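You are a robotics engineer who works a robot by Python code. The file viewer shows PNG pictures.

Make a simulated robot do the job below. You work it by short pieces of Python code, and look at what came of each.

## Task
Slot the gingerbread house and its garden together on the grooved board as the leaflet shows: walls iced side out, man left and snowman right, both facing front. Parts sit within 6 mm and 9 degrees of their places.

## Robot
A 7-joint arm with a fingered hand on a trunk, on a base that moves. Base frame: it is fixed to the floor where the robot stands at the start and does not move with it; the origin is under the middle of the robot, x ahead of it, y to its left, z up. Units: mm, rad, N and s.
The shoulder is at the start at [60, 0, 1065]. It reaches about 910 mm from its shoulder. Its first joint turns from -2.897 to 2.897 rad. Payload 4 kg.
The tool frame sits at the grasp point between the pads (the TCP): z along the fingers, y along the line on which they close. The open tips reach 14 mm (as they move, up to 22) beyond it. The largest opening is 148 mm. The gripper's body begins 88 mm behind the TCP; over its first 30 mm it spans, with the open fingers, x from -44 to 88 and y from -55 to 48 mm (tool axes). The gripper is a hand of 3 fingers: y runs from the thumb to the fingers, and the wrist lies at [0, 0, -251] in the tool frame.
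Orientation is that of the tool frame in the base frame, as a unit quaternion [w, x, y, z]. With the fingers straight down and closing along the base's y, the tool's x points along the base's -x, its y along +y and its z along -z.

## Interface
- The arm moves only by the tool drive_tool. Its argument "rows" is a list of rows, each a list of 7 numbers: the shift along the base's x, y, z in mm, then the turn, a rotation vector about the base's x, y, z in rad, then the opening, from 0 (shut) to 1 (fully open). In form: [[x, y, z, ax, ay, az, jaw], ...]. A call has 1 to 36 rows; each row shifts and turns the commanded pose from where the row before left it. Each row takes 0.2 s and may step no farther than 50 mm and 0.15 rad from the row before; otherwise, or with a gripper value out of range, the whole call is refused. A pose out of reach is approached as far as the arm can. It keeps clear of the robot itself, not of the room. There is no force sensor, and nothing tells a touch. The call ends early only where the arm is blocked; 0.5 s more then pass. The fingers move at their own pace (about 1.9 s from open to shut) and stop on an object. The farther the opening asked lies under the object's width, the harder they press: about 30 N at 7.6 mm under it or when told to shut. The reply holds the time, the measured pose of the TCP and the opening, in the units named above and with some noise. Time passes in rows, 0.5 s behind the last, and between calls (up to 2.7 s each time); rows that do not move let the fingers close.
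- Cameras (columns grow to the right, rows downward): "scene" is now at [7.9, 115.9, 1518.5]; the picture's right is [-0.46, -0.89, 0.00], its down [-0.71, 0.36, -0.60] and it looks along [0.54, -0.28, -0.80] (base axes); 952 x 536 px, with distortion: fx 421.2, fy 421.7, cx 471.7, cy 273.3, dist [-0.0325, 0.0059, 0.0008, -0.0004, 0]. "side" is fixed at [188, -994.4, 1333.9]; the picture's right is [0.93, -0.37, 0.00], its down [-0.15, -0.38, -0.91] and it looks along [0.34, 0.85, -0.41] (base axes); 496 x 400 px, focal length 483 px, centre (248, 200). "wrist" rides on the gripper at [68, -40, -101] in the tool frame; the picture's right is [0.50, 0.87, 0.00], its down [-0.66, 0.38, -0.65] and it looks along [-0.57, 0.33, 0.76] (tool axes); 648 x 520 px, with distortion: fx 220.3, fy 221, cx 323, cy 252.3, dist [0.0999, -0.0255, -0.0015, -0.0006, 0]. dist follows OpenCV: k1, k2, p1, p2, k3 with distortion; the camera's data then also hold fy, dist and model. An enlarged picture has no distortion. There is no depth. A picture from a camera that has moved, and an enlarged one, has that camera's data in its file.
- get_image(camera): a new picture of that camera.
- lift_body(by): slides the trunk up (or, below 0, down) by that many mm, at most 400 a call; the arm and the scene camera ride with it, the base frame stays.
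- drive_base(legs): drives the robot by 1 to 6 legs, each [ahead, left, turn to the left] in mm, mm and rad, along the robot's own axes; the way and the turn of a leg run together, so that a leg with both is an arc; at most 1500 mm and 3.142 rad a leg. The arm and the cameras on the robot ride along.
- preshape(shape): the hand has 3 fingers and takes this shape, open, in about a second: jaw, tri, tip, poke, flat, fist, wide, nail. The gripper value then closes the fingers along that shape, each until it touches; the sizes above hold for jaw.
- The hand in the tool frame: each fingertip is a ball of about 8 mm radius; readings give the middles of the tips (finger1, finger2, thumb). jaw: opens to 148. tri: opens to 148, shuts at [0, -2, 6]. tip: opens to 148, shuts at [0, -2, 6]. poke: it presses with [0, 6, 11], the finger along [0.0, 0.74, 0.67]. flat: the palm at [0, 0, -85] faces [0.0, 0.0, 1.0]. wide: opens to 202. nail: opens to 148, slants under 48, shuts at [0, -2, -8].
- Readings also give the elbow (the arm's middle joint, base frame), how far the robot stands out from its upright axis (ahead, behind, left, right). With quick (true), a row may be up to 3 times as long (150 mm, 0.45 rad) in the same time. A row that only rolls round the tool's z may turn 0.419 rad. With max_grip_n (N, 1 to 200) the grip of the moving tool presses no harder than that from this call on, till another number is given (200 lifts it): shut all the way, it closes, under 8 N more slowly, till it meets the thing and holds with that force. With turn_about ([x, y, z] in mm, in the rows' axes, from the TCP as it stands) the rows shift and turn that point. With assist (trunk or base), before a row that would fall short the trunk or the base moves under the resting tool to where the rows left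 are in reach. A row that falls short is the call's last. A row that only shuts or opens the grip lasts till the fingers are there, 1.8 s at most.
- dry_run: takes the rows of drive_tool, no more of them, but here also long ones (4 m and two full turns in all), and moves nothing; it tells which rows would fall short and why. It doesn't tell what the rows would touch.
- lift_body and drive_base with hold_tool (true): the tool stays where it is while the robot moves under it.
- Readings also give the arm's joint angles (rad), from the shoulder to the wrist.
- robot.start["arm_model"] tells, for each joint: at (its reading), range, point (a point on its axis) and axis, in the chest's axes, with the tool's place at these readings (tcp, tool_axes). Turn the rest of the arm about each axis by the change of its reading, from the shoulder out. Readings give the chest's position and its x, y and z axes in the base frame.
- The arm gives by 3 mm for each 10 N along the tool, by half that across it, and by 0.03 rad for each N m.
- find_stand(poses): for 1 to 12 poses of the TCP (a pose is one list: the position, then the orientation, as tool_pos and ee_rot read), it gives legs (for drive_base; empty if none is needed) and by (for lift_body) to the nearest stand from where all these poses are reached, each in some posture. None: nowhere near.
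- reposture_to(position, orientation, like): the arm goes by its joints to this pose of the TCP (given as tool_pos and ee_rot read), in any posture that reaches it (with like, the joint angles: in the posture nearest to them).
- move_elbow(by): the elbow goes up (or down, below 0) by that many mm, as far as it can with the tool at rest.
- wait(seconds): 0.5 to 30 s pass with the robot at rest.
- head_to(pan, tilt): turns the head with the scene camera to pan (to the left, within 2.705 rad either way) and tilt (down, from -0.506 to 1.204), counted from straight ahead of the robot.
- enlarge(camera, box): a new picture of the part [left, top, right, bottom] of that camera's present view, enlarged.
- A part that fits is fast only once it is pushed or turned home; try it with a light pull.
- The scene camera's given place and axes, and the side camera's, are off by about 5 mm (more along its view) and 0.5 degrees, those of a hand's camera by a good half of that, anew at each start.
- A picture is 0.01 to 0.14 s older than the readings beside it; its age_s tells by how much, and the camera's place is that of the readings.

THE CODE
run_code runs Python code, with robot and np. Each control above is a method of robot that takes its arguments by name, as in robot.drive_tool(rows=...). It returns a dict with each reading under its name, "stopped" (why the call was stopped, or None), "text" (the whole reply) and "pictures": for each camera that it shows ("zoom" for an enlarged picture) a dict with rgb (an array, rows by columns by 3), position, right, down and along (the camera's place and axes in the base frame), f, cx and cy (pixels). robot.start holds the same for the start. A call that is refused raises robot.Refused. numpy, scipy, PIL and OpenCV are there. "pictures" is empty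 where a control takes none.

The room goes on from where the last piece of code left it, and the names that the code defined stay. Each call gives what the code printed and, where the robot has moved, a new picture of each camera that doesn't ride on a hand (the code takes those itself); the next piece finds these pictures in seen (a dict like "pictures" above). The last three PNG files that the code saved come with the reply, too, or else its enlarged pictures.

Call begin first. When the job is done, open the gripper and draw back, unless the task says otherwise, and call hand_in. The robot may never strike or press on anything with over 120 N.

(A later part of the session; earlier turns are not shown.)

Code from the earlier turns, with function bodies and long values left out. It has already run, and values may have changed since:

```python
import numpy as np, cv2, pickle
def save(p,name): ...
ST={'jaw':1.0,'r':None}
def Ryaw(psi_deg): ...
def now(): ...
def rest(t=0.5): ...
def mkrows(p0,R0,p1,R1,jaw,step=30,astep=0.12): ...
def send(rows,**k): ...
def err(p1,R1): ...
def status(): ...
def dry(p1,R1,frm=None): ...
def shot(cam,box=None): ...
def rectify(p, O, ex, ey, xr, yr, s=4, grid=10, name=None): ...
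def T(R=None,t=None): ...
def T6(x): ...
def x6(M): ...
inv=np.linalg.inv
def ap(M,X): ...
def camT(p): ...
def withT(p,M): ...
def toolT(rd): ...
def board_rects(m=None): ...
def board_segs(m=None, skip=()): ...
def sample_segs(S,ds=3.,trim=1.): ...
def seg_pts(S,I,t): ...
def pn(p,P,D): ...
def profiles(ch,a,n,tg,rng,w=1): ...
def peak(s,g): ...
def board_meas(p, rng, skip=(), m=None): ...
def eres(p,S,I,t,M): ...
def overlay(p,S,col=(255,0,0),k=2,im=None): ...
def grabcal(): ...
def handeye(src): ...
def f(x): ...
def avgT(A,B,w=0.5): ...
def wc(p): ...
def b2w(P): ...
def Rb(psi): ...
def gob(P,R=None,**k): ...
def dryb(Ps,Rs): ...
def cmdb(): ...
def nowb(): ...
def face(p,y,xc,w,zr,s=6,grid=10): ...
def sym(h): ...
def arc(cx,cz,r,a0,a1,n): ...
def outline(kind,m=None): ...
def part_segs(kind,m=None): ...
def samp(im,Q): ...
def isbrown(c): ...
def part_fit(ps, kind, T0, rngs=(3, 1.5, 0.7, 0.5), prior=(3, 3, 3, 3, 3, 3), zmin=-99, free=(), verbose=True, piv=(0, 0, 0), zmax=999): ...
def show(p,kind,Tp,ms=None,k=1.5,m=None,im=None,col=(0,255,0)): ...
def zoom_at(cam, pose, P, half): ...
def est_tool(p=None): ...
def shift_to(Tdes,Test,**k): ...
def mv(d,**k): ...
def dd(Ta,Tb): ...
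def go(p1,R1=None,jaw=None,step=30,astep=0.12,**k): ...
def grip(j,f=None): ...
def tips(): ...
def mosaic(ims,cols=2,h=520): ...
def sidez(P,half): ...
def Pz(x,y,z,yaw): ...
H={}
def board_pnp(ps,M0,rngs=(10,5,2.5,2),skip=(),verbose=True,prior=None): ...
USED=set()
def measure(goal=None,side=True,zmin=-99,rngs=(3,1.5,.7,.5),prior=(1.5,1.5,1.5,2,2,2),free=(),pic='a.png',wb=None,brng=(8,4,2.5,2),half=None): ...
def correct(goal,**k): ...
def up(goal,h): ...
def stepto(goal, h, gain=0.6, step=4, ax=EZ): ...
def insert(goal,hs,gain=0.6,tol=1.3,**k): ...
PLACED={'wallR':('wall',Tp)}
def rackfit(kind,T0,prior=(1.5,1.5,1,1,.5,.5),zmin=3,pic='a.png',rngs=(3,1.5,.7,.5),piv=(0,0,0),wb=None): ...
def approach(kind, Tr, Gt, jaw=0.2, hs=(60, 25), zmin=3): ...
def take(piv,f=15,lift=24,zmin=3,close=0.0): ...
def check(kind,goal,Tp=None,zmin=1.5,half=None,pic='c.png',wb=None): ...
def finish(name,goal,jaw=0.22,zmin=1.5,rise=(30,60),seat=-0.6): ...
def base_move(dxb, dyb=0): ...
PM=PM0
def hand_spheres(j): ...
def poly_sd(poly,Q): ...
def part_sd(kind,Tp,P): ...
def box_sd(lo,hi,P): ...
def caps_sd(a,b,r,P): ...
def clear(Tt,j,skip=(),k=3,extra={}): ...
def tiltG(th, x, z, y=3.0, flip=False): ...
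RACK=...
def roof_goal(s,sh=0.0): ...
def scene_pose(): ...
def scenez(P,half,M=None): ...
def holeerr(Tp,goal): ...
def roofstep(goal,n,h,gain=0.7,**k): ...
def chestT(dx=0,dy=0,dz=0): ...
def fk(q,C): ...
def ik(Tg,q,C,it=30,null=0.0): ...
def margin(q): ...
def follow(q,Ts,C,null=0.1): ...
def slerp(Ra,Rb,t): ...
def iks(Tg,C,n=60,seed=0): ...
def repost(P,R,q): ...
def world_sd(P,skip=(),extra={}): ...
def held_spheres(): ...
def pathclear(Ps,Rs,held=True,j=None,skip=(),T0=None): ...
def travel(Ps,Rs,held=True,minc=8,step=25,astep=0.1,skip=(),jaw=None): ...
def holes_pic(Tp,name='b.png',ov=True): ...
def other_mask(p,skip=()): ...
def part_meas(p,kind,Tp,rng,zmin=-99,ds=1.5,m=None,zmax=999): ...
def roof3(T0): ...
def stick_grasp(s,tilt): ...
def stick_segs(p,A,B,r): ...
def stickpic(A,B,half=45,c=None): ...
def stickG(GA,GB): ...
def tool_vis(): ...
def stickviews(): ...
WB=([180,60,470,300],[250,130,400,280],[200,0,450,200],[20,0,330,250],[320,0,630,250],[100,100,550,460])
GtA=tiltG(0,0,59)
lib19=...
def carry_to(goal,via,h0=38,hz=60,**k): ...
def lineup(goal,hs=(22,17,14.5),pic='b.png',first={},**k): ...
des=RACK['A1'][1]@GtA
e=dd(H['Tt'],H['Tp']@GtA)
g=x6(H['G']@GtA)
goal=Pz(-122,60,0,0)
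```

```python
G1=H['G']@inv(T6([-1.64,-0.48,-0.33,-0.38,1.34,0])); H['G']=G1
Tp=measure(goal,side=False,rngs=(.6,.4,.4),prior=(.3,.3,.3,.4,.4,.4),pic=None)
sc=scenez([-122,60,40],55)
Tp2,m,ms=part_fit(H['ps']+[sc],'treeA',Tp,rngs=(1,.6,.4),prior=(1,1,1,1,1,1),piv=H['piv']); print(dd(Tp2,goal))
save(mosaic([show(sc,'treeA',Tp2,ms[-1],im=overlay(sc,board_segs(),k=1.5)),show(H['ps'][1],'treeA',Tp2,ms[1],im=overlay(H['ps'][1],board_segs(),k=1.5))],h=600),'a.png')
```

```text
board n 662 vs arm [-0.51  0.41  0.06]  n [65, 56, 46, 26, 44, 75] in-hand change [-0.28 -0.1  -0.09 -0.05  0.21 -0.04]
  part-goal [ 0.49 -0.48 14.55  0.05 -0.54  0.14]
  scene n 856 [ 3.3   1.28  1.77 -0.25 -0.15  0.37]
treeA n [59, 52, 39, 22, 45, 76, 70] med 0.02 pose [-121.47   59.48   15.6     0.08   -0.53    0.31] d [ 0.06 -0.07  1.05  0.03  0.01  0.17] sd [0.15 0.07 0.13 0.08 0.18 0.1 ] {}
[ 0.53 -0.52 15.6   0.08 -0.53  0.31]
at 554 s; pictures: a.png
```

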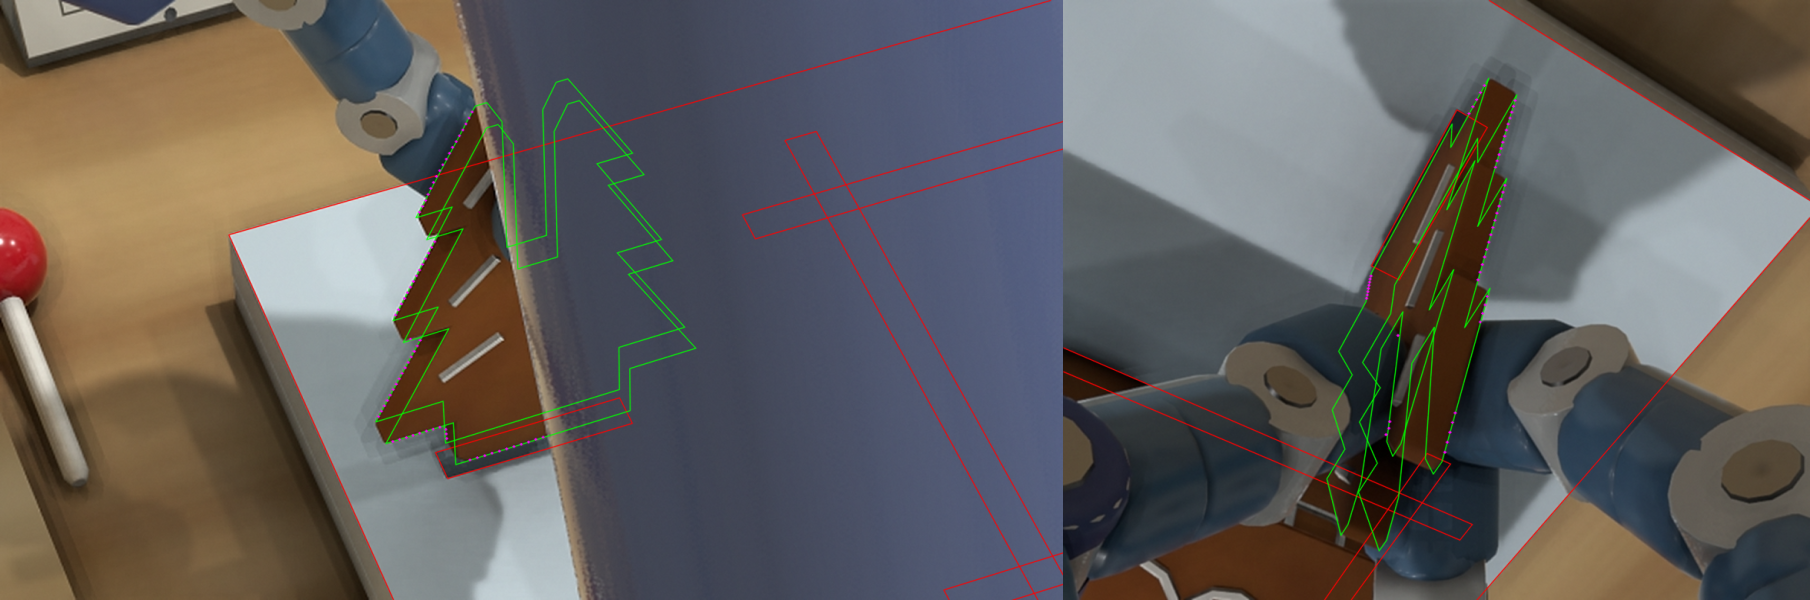

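```python
s=open('lib9.py').read().replace("    if side: pp.append(sd)\n","    if ST.get('scene'): pp.append(scenez(c,max(35,np.ptp(hh[:,1])*0.6)))\n    if side: pp.append(sd)\n")
open('lib9.py','w').write(s); _WB=WB; exec(s); WB=_WB
s=open('lib15.py').read().replace("print('  scene n',sum(len(a[0]) for a in ms),x6(ST['XS'])); ",""); open('lib15.py','w').write(s); exec(s)
ST['scene']=True
H['G']=inv(H['Tt'])@Tp2; H['Tp']=Tp2
kw=dict(side=False,rngs=(1,.6,.4),prior=(.6,.6,.6,.8,.8,.8))
if insert(goal,(13.5,10.5,6,1.5),pic=None,**kw):
    stepto(goal,-0.3); Tp=measure(goal,zmin=1.5,pic=None,**kw); grip(0.2); rest(); Tp=measure(goal,zmin=1.5,pic=None,**kw)
    mv([0,0,36],step=8); mv([0,0,40]); rest(); USED.add('treeL'); PLACED['treeL']=('treeA',Tp)
save(scenez([-122,60,40],55),'a.png')
```

```text
board n 672 vs arm [-1.38 -0.05  0.37]  n [53, 52, 39, 15, 43, 54, 62] in-hand change [ 0.14  0.04 -0.15  0.   -0.05 -0.04]
  part-goal [-0.19  0.81 13.34  0.24 -0.1  -0.23]
  board n 649 vs arm [ 0.01 -0.02  0.65]  n [53, 51, 40, 13, 43, 54, 60] in-hand change [-0.1  -0.01  0.07  0.02 -0.02  0.01]
  part-goal [ 0.29 -0.08 10.42 -0.08 -0.01  0.18]
  board n 626 vs arm [-0.08  0.45  0.68]  n [55, 52, 37, 7, 46, 52, 59] in-hand change [-0.11 -0.04 -0.13 -0.18  0.14  0.4 ]
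  part-goal [-1.12  0.49  5.22 -0.26  0.13  0.58]
  board n 628 vs arm [-0.18 -0.3   0.07]  n [61, 60, 38, 5, 46, 56, 59] in-hand change [ 0.02 -0.13 -0.05 -0.09 -0.08  0.02]
  part-goal [-1.2   0.46  1.89 -0.36  0.05  0.1 ]
  board n 585 vs arm [-0.47 -0.11  0.61]  n [50, 54, 29, 5, 36, 47, 50] in-hand change [-0.51 -0.54  0.09 -0.57  0.31 -0.35]
  part-goal [-0.09  0.31 -0.21 -0.47  0.18 -0.24]
  board n 567 vs arm [-0.56 -0.38  0.06]  n [97, 97, 28, 41, 46, 87, 55] in-hand change [ 0.58  0.07  1.28  0.63 -0.29  0.  ]
  part-goal [ 0.53  0.45  0.25  0.15 -0.1  -0.24]
at 565 s; pictures: scene, side, a.png
```

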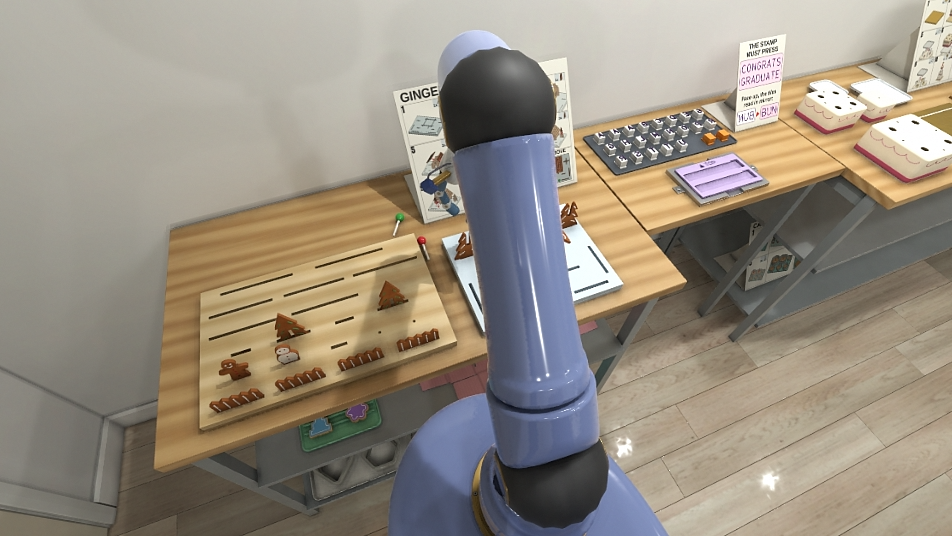

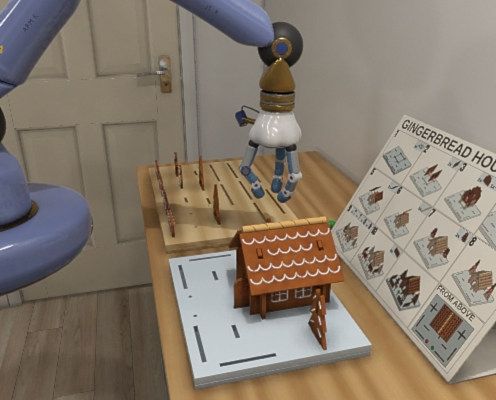

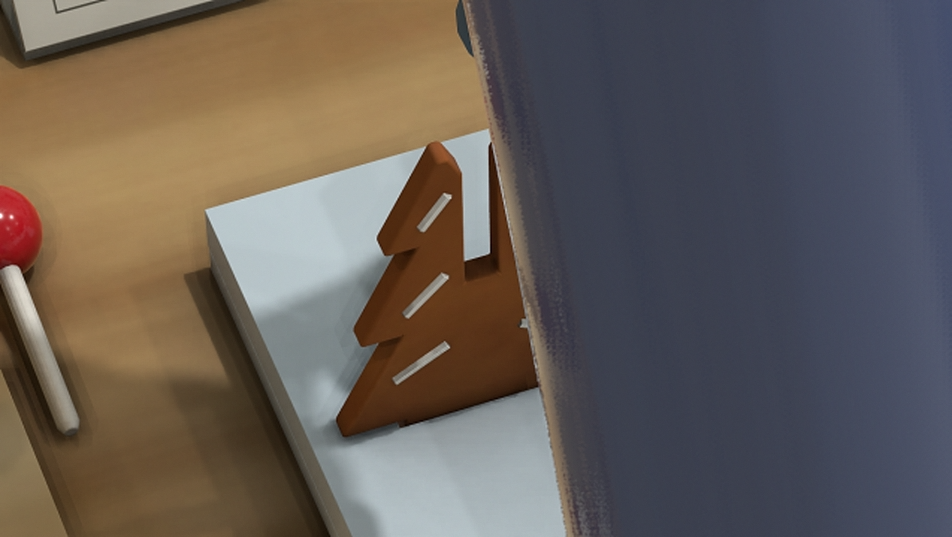

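```python
GtB=tiltG(0,0,71)
goal=Pz(122.5,59.9,0,90)
for h in(24,20,18,16,14): print(h,clear(up(goal,h)@GtB,0.04,k=2),clear(up(goal,h)@GtB,0.18,k=1))
ST['mask']=None; ST['scene']=False
des=RACK['B2'][1]@GtB
travel([[-200,20,180],des[:3,3]+[0,0,90]],[Ryaw(90)]*2,held=False,jaw=0.2,step=35)
approach('treeB',RACK['B2'][1],GtB,hs=(65,40),zmin=15)
```

```text
24 [(7.9, 'treeR', 'thtip'), (42.1, 'roofR', 'f1tip')] [(10.6, 'treeR', 'thtip')]
20 [(3.9, 'treeR', 'thtip'), (39.4, 'roofR', 'f1tip')] [(7.3, 'treeR', 'thtip')]
18 [(1.9, 'treeR', 'thtip'), (38.1, 'roofR', 'f1tip')] [(5.7, 'treeR', 'thtip')]
16 [(-0.1, 'treeR', 'thtip'), (36.9, 'roofR', 'f1tip')] [(4.4, 'treeR', 'thtip')]
14 [(-2.1, 'treeR', 'thtip'), (35.7, 'roofR', 'f1tip')] [(3.2, 'treeR', 'thtip')]
  path [(52.2, 'treeL', 'f2tip', 0.12), (60.3, 'B2', 'thtip', 1.0)] every row is in reach
  rackfit n [102, 100, 64] part [ 0.65  0.56 -0.08  0.05 -0.08 -0.02]
  above [-0.7   2.98 41.22  0.07  0.02  0.25]
  rackfit n [100, 98, 20] part [0.03 0.47 0.32 0.05 0.07 0.03]
  at [-0.47 -0.06  0.92  0.01  0.   -0.32]
  rackfit n [100, 94, 20] part [ 0.14  0.38 -0.05  0.2  -0.11  0.15]
  at [-0.17  0.16 -1.06  0.04 -0.02  0.19]
at 573 s; pictures: scene, side, a.png
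```

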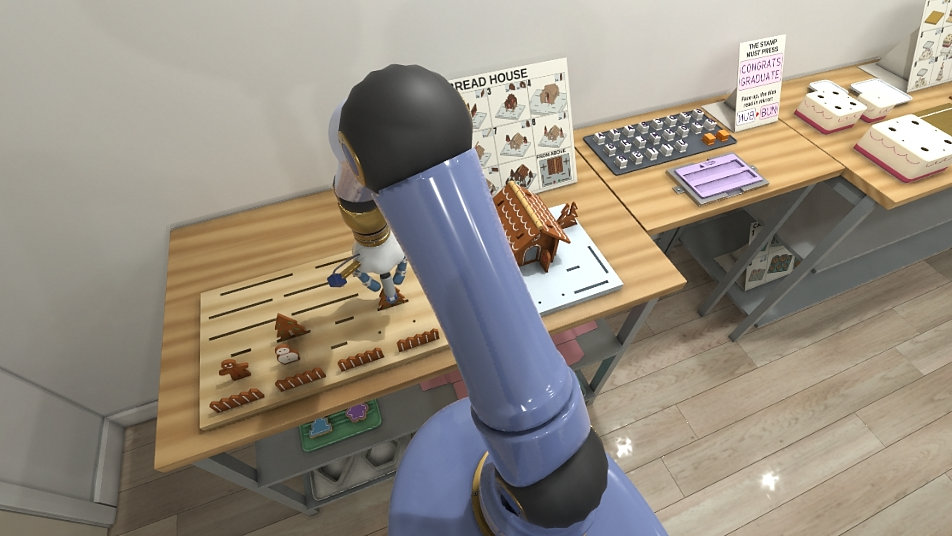

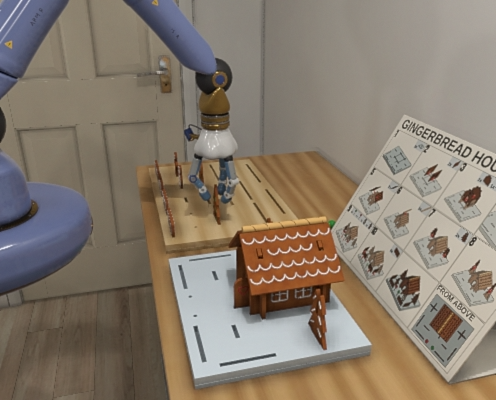

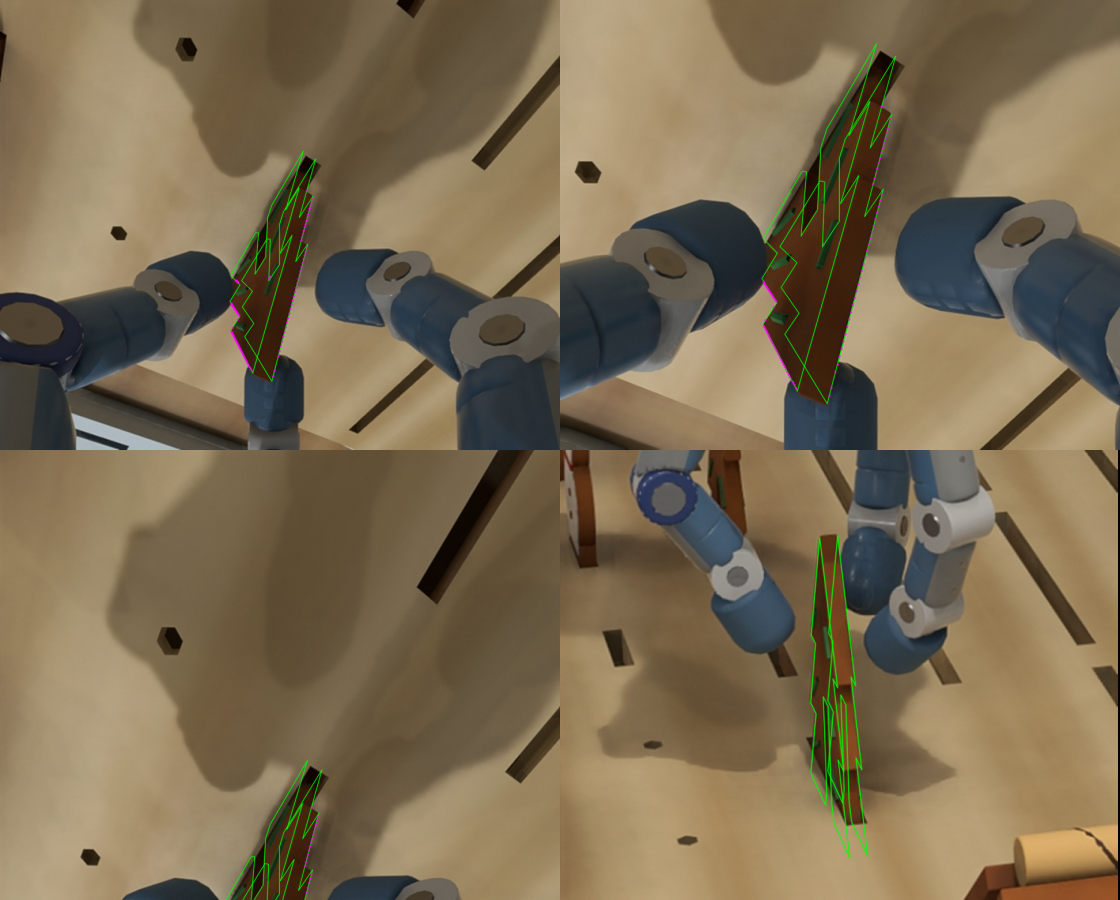

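```python
mv([0,0,1]); take((0,0,71),f=12,zmin=15); g=x6(H['G']@GtB); print('G vs plan',g); del RACK['B2']; assert abs(g).max()<7
carry_to(goal,[(-280,-10,215,110),(-80,-30,250,150),(110,40,250)],h0=95,hz=30)
ST['mask']=()
measure(goal,brng=(12,6,3,2),free=('w0','w1','w2','z1','z2','h','s','st'),pic='b.png',rngs=(4,2,1,.5))
```

```text
w 8.0 [[6.2, 4.2, 4.8], [-5.9, 4.7, 3.8], [-0.3, -12.0, 5.9]]
  rackfit n [62, 58, 19] part [ 0.15  0.95 -0.17  1.17  0.03  0.09]
w 8.1 [[6.2, 4.2, 4.8], [-5.9, 4.7, 3.8], [-0.3, -12.0, 5.9]]
  rackfit n [114, 118, 74] part [-0.86  0.61  0.85  0.9   0.04  0.26]
G vs plan [ 0.62 -1.64 -1.79 -2.22 -0.03 -0.3 ]
  path [(41.1, 'rack', 'HELD', 0.11), (133.4, 'f4', 'HELD', 1.0), (72.4, 'ridge', 'HELD', 1.0), (41.7, 'ridge', 'HELD', 0.44), (46.7, 'treeR', 'HELD', 1.0), (17.6, 'treeR', 'HELD', 1.0)] every row is in reach
  board n 636 vs arm [-0.71 -0.46 -0.4 ]treeB n [68, 71, 37, 28, 22, 54, 18] med 0.03 pose [121.8   64.31  96.03   0.31   0.37  90.6 ] d [ 0.27  0.07  0.33  0.65 -0.2   0.1 ] sd [0.65 0.28 0.93 0.23 0.56 0.31] {'w0': 31.64, 'w1': 26.16, 'w2': 20.21, 'z1': 27.4, 'z2': 53.45, 'h': 94.32, 's': 4.38, 'st': 39.3}
  n [68, 71, 37, 28, 22, 54, 18] in-hand change [ 0.52  0.87  0.33  0.65 -0.2   0.1 ]
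  part-goal [-0.7   4.41 96.03 -0.04  0.43  0.6 ]
at 588 s; pictures: scene, side, a.png, b.png
```

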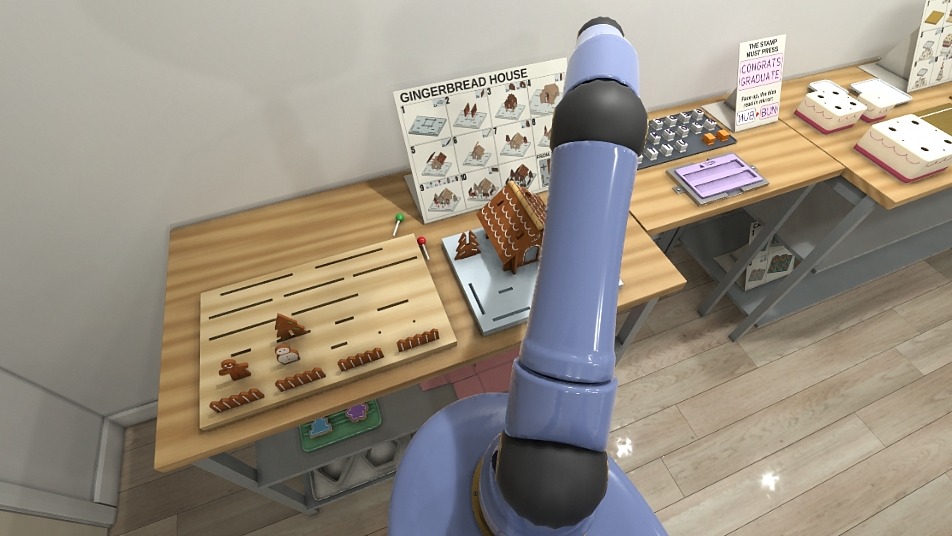

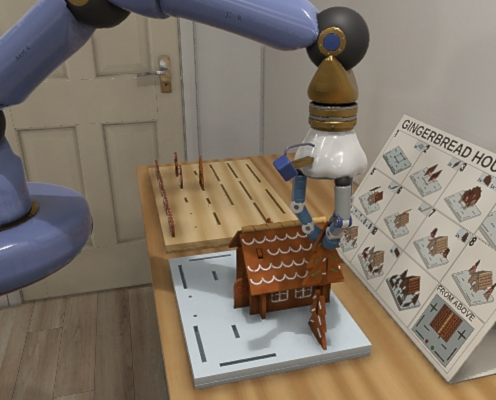

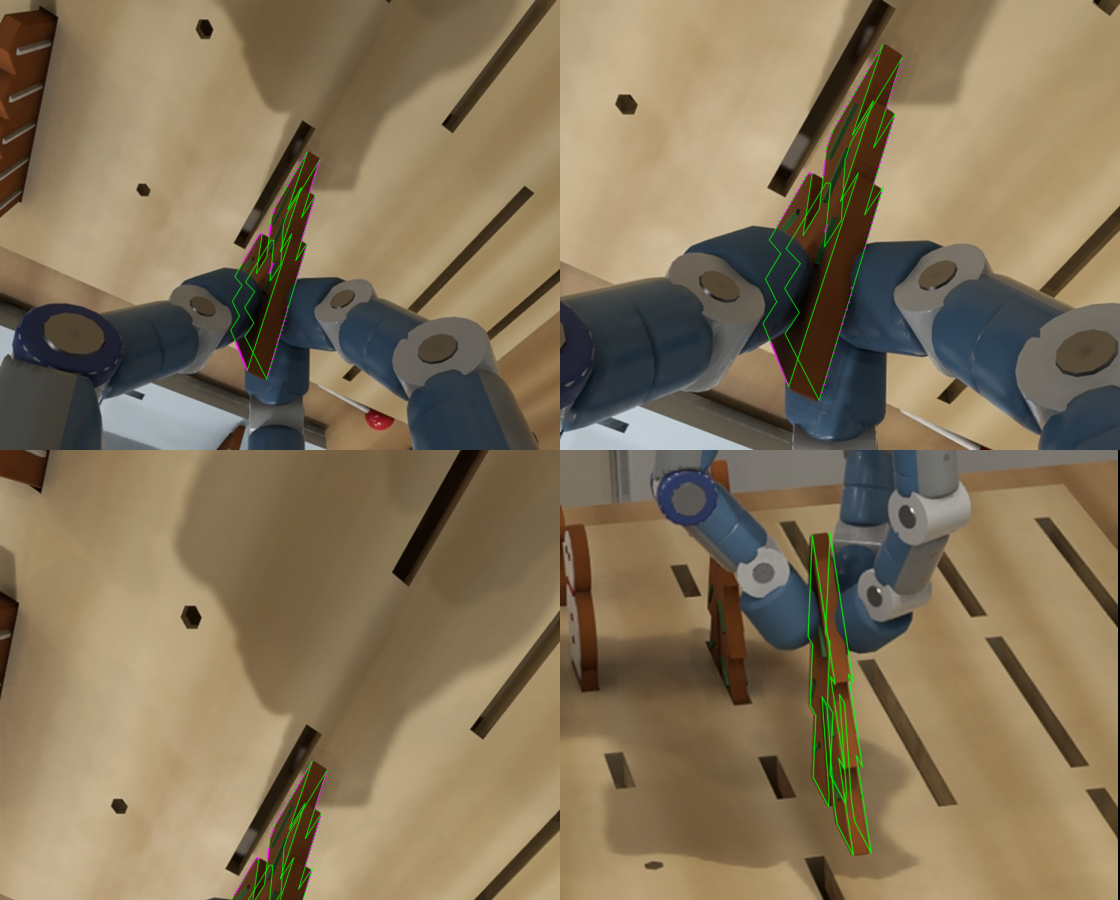

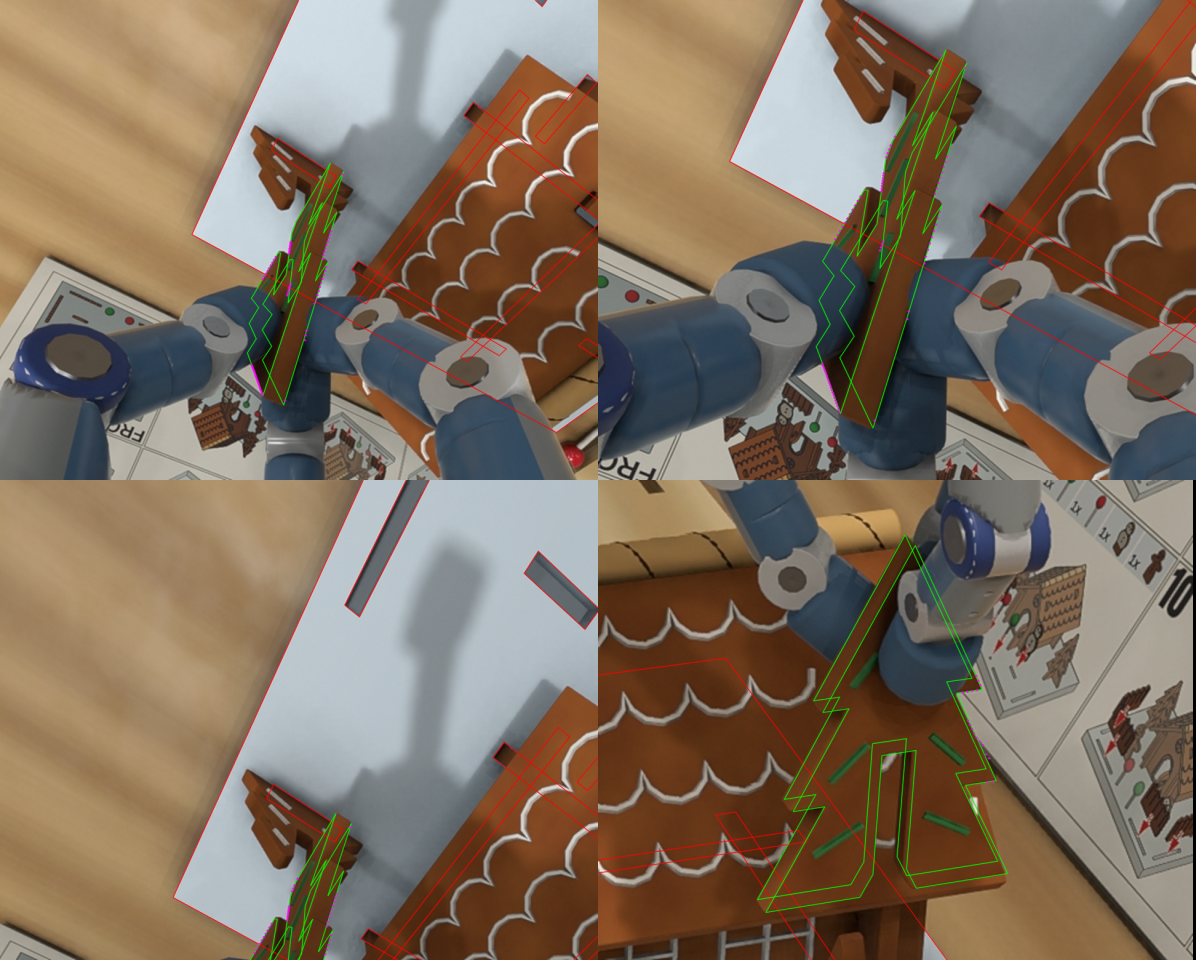

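```python
import re
src={}
for i in ['']+[str(k) for k in range(2,20)]:
    s=open(f'/workdir/runs/start0/lib{i}.py').read()
    for m in re.finditer(r'^def (\w+)\(.*?(?=^\S|\Z)', s, re.S|re.M):
        pass
    # split on top-level defs
    parts=re.split(r'(?m)^(?=def \w+\()', s)
    for p in parts:
        m=re.match(r'def (\w+)\(',p)
        if m: src[m.group(1)]=(i,p)
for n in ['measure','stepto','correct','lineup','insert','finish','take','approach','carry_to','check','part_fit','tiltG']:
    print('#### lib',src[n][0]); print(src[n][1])
```

```text
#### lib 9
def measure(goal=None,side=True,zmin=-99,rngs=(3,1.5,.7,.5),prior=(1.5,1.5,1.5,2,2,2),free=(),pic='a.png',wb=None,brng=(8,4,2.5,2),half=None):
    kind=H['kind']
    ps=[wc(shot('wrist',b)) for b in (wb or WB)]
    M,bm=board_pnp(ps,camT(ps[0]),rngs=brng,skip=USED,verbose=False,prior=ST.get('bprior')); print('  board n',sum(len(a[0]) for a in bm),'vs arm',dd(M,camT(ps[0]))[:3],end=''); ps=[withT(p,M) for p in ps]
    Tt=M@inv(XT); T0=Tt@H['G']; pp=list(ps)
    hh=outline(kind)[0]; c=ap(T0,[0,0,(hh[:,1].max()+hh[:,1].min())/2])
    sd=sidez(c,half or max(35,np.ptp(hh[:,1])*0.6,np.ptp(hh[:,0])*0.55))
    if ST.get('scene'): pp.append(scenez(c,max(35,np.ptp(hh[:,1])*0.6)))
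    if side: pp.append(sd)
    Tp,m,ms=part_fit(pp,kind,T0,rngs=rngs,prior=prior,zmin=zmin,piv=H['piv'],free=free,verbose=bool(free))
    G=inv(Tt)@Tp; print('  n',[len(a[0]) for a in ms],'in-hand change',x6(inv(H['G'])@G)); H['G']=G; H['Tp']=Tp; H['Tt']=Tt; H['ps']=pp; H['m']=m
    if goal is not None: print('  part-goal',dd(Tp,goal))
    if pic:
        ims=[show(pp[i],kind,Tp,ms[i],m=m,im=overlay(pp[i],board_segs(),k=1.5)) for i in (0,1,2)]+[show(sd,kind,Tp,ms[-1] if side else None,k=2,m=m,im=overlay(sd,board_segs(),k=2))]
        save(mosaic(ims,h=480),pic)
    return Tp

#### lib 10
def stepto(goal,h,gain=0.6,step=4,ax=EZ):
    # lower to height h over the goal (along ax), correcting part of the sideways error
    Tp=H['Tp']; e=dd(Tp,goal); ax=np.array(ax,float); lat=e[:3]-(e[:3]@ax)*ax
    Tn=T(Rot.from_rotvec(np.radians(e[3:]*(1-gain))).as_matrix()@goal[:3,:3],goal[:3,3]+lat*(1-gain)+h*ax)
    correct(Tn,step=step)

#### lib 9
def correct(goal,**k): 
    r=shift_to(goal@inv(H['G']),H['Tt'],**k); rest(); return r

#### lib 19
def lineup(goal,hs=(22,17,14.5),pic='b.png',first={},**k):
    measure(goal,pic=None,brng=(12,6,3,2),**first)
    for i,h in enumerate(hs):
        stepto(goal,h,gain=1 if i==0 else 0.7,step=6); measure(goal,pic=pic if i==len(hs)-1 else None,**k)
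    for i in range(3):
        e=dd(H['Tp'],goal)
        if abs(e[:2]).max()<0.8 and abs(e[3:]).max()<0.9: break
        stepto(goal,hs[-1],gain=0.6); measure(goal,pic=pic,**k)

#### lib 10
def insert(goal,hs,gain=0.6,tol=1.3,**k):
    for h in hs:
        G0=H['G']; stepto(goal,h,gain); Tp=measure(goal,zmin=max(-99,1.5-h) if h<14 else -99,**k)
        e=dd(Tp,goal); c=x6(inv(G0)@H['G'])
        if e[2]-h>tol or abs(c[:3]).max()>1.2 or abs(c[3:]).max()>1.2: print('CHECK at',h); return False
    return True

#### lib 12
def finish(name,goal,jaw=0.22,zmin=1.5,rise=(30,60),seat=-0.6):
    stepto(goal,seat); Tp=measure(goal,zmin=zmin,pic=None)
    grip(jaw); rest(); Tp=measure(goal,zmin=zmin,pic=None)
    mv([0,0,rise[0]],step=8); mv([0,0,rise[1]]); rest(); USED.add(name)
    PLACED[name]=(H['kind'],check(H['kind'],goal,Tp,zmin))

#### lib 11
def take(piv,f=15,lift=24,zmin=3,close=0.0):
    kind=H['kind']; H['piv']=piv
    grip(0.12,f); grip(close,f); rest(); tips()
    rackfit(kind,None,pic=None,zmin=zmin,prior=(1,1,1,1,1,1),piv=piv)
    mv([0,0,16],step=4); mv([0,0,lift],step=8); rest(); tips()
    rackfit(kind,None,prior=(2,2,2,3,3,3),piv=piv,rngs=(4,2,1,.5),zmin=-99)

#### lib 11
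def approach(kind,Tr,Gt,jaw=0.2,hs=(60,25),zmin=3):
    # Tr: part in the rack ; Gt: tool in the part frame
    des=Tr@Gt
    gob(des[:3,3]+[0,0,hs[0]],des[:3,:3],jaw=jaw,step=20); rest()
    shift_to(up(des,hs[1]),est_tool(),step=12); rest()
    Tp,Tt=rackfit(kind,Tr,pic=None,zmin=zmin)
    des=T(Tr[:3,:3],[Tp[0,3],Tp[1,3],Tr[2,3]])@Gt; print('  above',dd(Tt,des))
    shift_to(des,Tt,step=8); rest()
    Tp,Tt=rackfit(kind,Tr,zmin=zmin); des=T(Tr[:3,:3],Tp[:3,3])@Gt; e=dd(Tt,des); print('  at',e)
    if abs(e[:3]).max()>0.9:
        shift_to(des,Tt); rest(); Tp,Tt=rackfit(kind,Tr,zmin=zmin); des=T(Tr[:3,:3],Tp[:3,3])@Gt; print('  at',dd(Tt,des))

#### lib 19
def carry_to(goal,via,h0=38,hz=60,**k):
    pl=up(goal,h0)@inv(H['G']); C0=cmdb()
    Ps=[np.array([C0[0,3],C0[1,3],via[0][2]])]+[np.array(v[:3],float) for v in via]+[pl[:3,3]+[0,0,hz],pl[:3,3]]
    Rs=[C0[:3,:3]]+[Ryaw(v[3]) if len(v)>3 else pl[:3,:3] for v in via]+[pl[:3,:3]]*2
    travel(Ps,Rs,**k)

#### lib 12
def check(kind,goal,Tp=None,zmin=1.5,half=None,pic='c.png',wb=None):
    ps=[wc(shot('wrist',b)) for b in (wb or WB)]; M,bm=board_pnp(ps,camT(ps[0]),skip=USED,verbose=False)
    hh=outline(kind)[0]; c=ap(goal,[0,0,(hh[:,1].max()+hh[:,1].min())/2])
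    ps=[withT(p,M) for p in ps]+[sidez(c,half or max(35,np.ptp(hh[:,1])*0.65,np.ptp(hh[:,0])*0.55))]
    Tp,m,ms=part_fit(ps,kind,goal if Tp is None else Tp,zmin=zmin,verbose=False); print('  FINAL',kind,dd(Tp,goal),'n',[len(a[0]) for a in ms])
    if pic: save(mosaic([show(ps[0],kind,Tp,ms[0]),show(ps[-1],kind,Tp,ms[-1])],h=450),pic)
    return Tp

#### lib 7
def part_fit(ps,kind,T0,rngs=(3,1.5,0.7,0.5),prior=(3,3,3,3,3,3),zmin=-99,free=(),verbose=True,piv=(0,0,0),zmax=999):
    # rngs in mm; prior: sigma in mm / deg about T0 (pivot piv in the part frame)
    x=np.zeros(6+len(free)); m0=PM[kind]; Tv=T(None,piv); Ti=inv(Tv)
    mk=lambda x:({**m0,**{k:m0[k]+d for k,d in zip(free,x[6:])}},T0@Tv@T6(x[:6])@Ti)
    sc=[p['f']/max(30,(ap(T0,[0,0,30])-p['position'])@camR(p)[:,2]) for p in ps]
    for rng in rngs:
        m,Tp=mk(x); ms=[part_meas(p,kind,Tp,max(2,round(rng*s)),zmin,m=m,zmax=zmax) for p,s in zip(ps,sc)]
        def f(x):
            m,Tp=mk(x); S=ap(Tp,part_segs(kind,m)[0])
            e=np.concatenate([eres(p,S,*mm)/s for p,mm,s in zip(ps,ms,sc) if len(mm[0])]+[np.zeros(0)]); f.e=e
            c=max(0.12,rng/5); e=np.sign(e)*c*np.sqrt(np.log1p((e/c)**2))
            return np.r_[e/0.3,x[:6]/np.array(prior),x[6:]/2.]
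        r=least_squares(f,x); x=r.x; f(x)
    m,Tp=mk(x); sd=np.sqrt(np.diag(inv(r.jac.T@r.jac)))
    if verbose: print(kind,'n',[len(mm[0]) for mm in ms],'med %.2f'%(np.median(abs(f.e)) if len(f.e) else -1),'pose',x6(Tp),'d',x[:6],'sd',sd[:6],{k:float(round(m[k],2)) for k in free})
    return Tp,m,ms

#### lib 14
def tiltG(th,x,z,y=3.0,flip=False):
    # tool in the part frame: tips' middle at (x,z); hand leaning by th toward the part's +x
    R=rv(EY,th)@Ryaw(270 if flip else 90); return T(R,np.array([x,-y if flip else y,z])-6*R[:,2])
at 588 s; pictures: none, as the robot has not moved
```

```python
print(H['kind'],x6(goal))
measure(goal,pic=None,brng=(12,6,3,2))
stepto(goal,88,gain=1,step=5)
measure(goal,pic='a.png')
```

```text
treeB [122.5  59.9   0.    0.    0.   90. ]
  board n 636 vs arm [-0.71 -0.47 -0.4 ]  n [67, 75, 42, 33, 22, 57, 15] in-hand change [-0.37  0.02  0.06  0.22 -0.13  0.1 ]
  part-goal [-0.72  4.04 96.08  0.09  0.66  0.69]
  board n 530 vs arm [-0.31  0.12 -0.23]  n [68, 77, 44, 31, 26, 60, 11] in-hand change [-0.02  0.05 -0.14  0.02  0.1  -0.02]
  part-goal [ 0.11 -0.92 87.11 -0.18  0.24 -0.17]
at 589 s; pictures: scene, side, a.png
```

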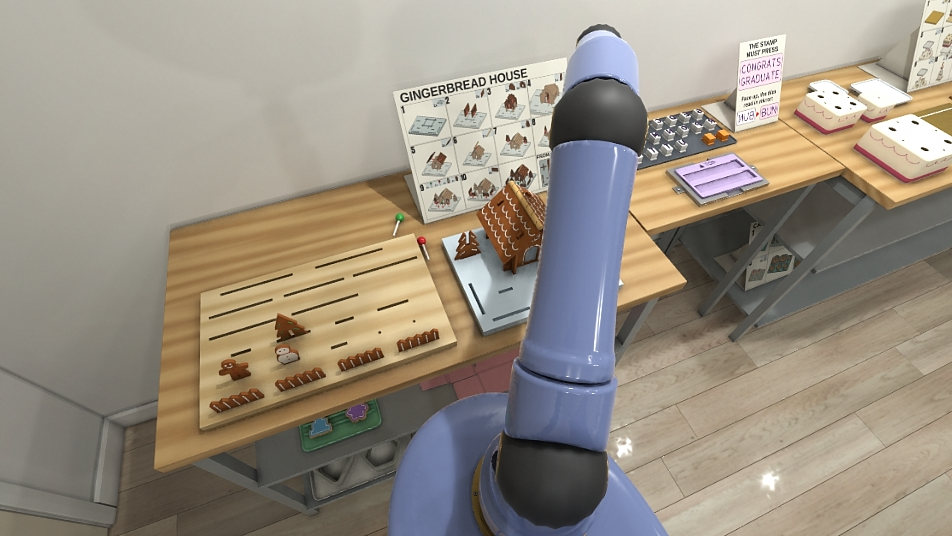

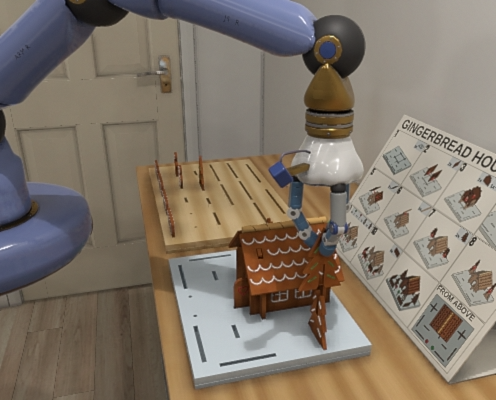

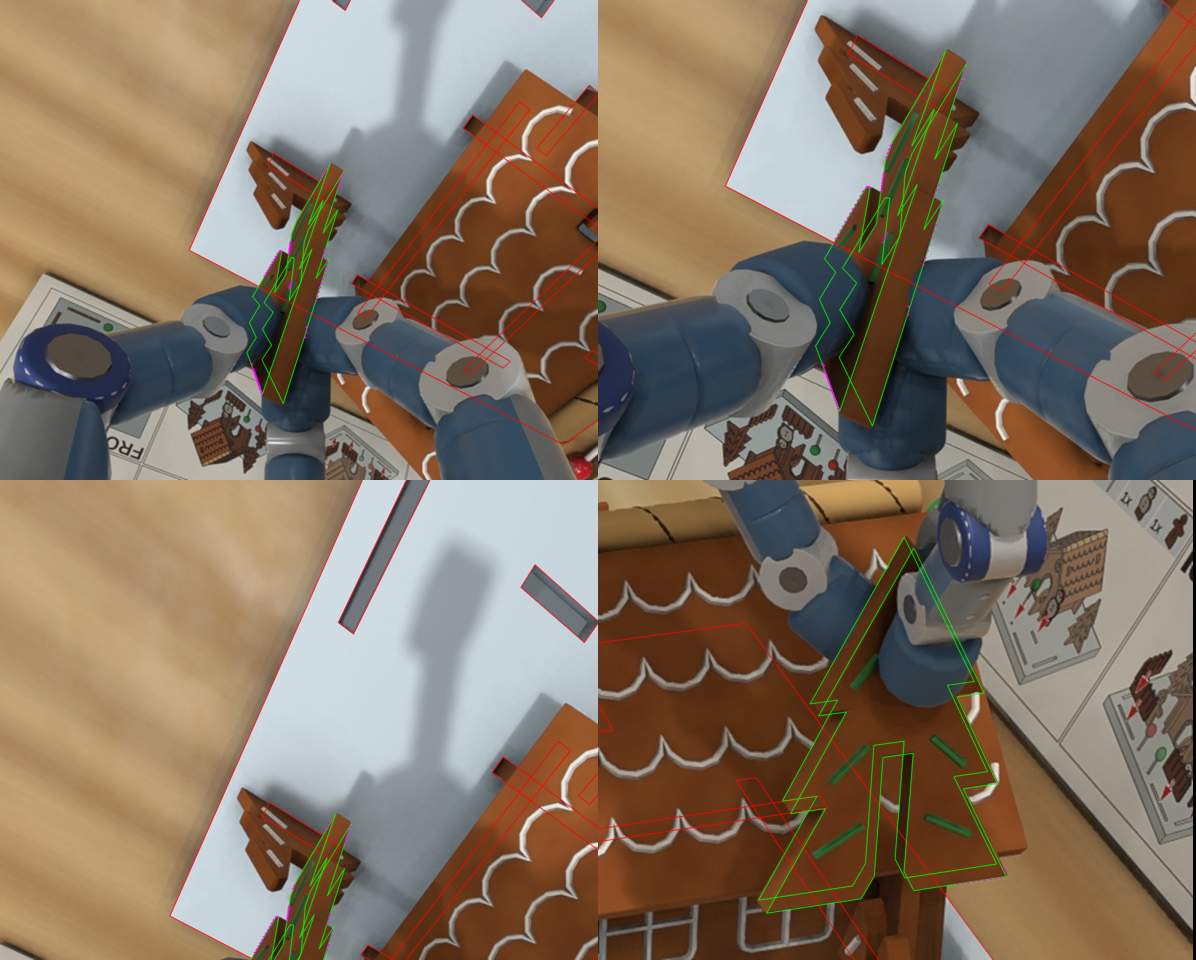

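```python
for h in (80,68,54,44):
    G0=H['G']; stepto(goal,h,gain=0.6,step=5); Tp=measure(goal,pic='a.png' if h==44 else None)
    c=x6(inv(G0)@H['G'])
    if abs(c[:3]).max()>1.2 or abs(c[3:]).max()>1.2: print('CHECK',h); break
print(clear(H['Tt'],0))
```

```text
board n 466 vs arm [-0.06 -0.71  0.35]  n [65, 72, 39, 30, 22, 56, 19] in-hand change [ 0.05  0.02  0.    0.02 -0.05 -0.03]
  part-goal [ 0.84  1.04 80.18  0.33  0.1  -0.2 ]
  board n 406 vs arm [-0.78 -1.17 -0.22]  n [59, 62, 29, 24, 24, 52, 29] in-hand change [ 0.48  0.06 -0.08  0.02 -0.32 -0.17]
  part-goal [ 1.56  1.14 67.54  0.54 -0.27 -0.37]
  board n 396 vs arm [-0.61 -1.1   0.24]  n [55, 56, 25, 16, 26, 51, 54] in-hand change [-0.11 -0.05  0.13 -0.16  0.21  0.09]
  part-goal [ 0.46  0.32 54.84 -0.2  -0.26  0.21]
  board n 363 vs arm [-0.45 -0.39 -0.75]  n [53, 51, 26, 13, 30, 55, 69] in-hand change [-0.17 -0.01  0.1  -0.49  0.62  0.32]
  part-goal [-1.01 -1.   44.07 -0.65 -0.25  0.53]
[(25.7, 'treeR', 'f2tip'), (54.7, 'roofR', 'f2tip'), (63.1, 'gB', 'f2mid')]
at 595 s; pictures: scene, side, a.png
```

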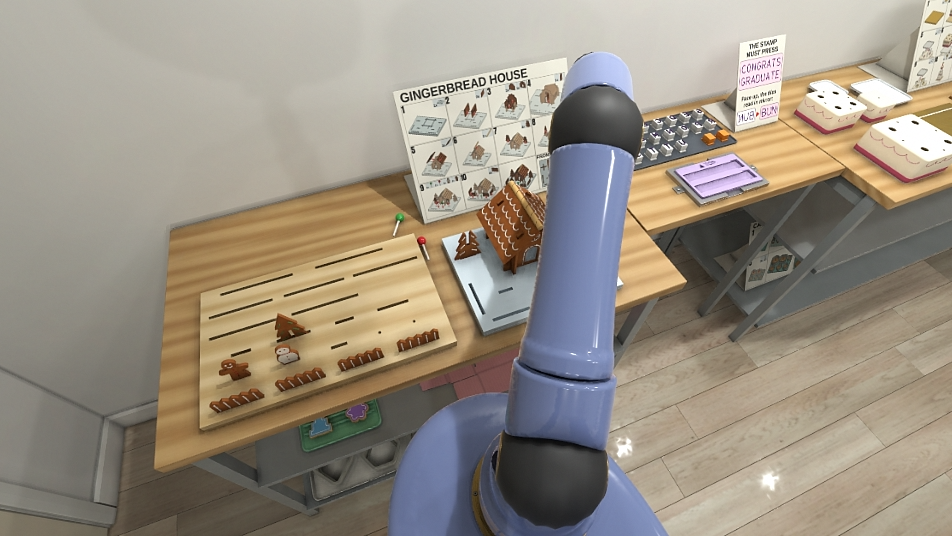

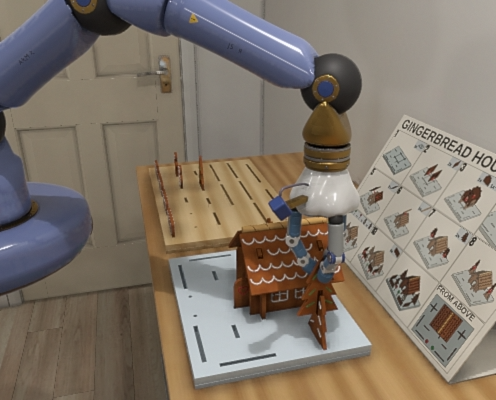

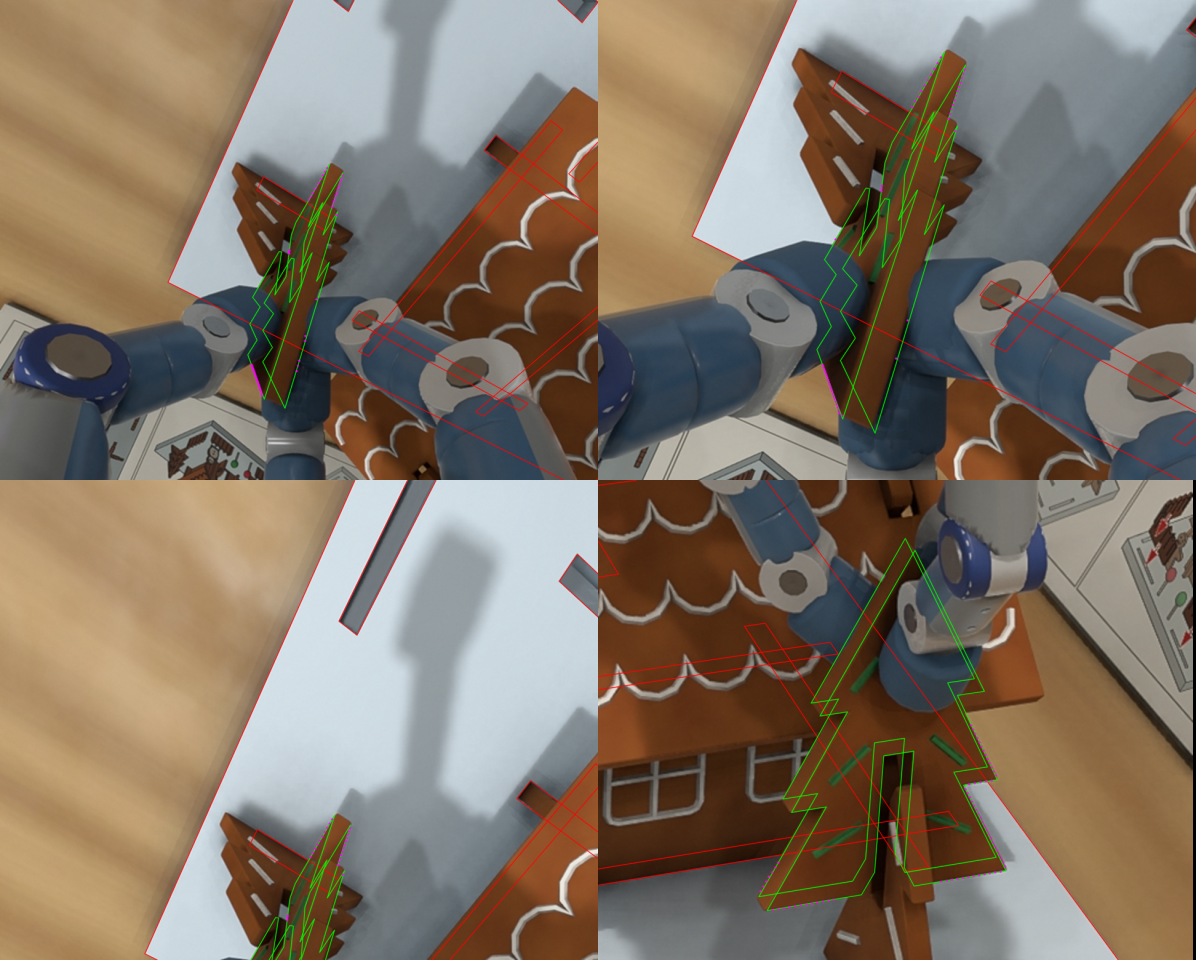

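```python
for h in (39,34,27,20):
    G0=H['G']; stepto(goal,h,gain=0.45,step=4); Tp=measure(goal,pic='a.png')
    c=x6(inv(G0)@H['G']); e=dd(Tp,goal)
    if abs(c[:3]).max()>1.2 or abs(c[3:]).max()>1.4 or e[2]-h>1.5: print('CHECK',h); break
print(clear(H['Tt'],0)); print(clear(H['Tt'],0.2))
```

```text
board n 353 vs arm [-0.16 -1.36 -0.19]  n [52, 46, 24, 12, 29, 54, 72] in-hand change [-0.05 -0.02 -0.02 -0.04  0.07 -0.02]
  part-goal [ 0.48 -1.42 39.47 -0.73 -0.27  0.02]
  board n 339 vs arm [-0.17 -1.13 -0.24]  n [48, 49, 24, 11, 30, 56, 80] in-hand change [-0.15  0.02  0.02  0.04  0.08  0.07]
  part-goal [-0.44 -0.25 33.88 -0.21  0.06  0.08]
  board n 346 vs arm [-0.32 -0.49  0.77]  n [53, 52, 26, 9, 30, 58, 79] in-hand change [ 0.03  0.02  0.01  0.01 -0.02  0.07]
  part-goal [-0.76 -0.86 27.43 -0.21  0.07  0.16]
  board n 343 vs arm [ 0.35 -0.67  0.59]  n [53, 53, 27, 10, 29, 57, 90] in-hand change [-0.03 -0.01  0.02 -0.05  0.07 -0.02]
  part-goal [-0.38  0.16 19.87 -0.27  0.01  0.14]
[(1.9, 'treeR', 'f1tip'), (38.0, 'roofR', 'f1tip'), (51.0, 'gB', 'f2tip')]
[(6.4, 'treeR', 'thtip'), (32.2, 'roofR', 'f1tip'), (42.6, 'gB', 'f2tip')]
at 600 s; pictures: scene, side, a.png
```

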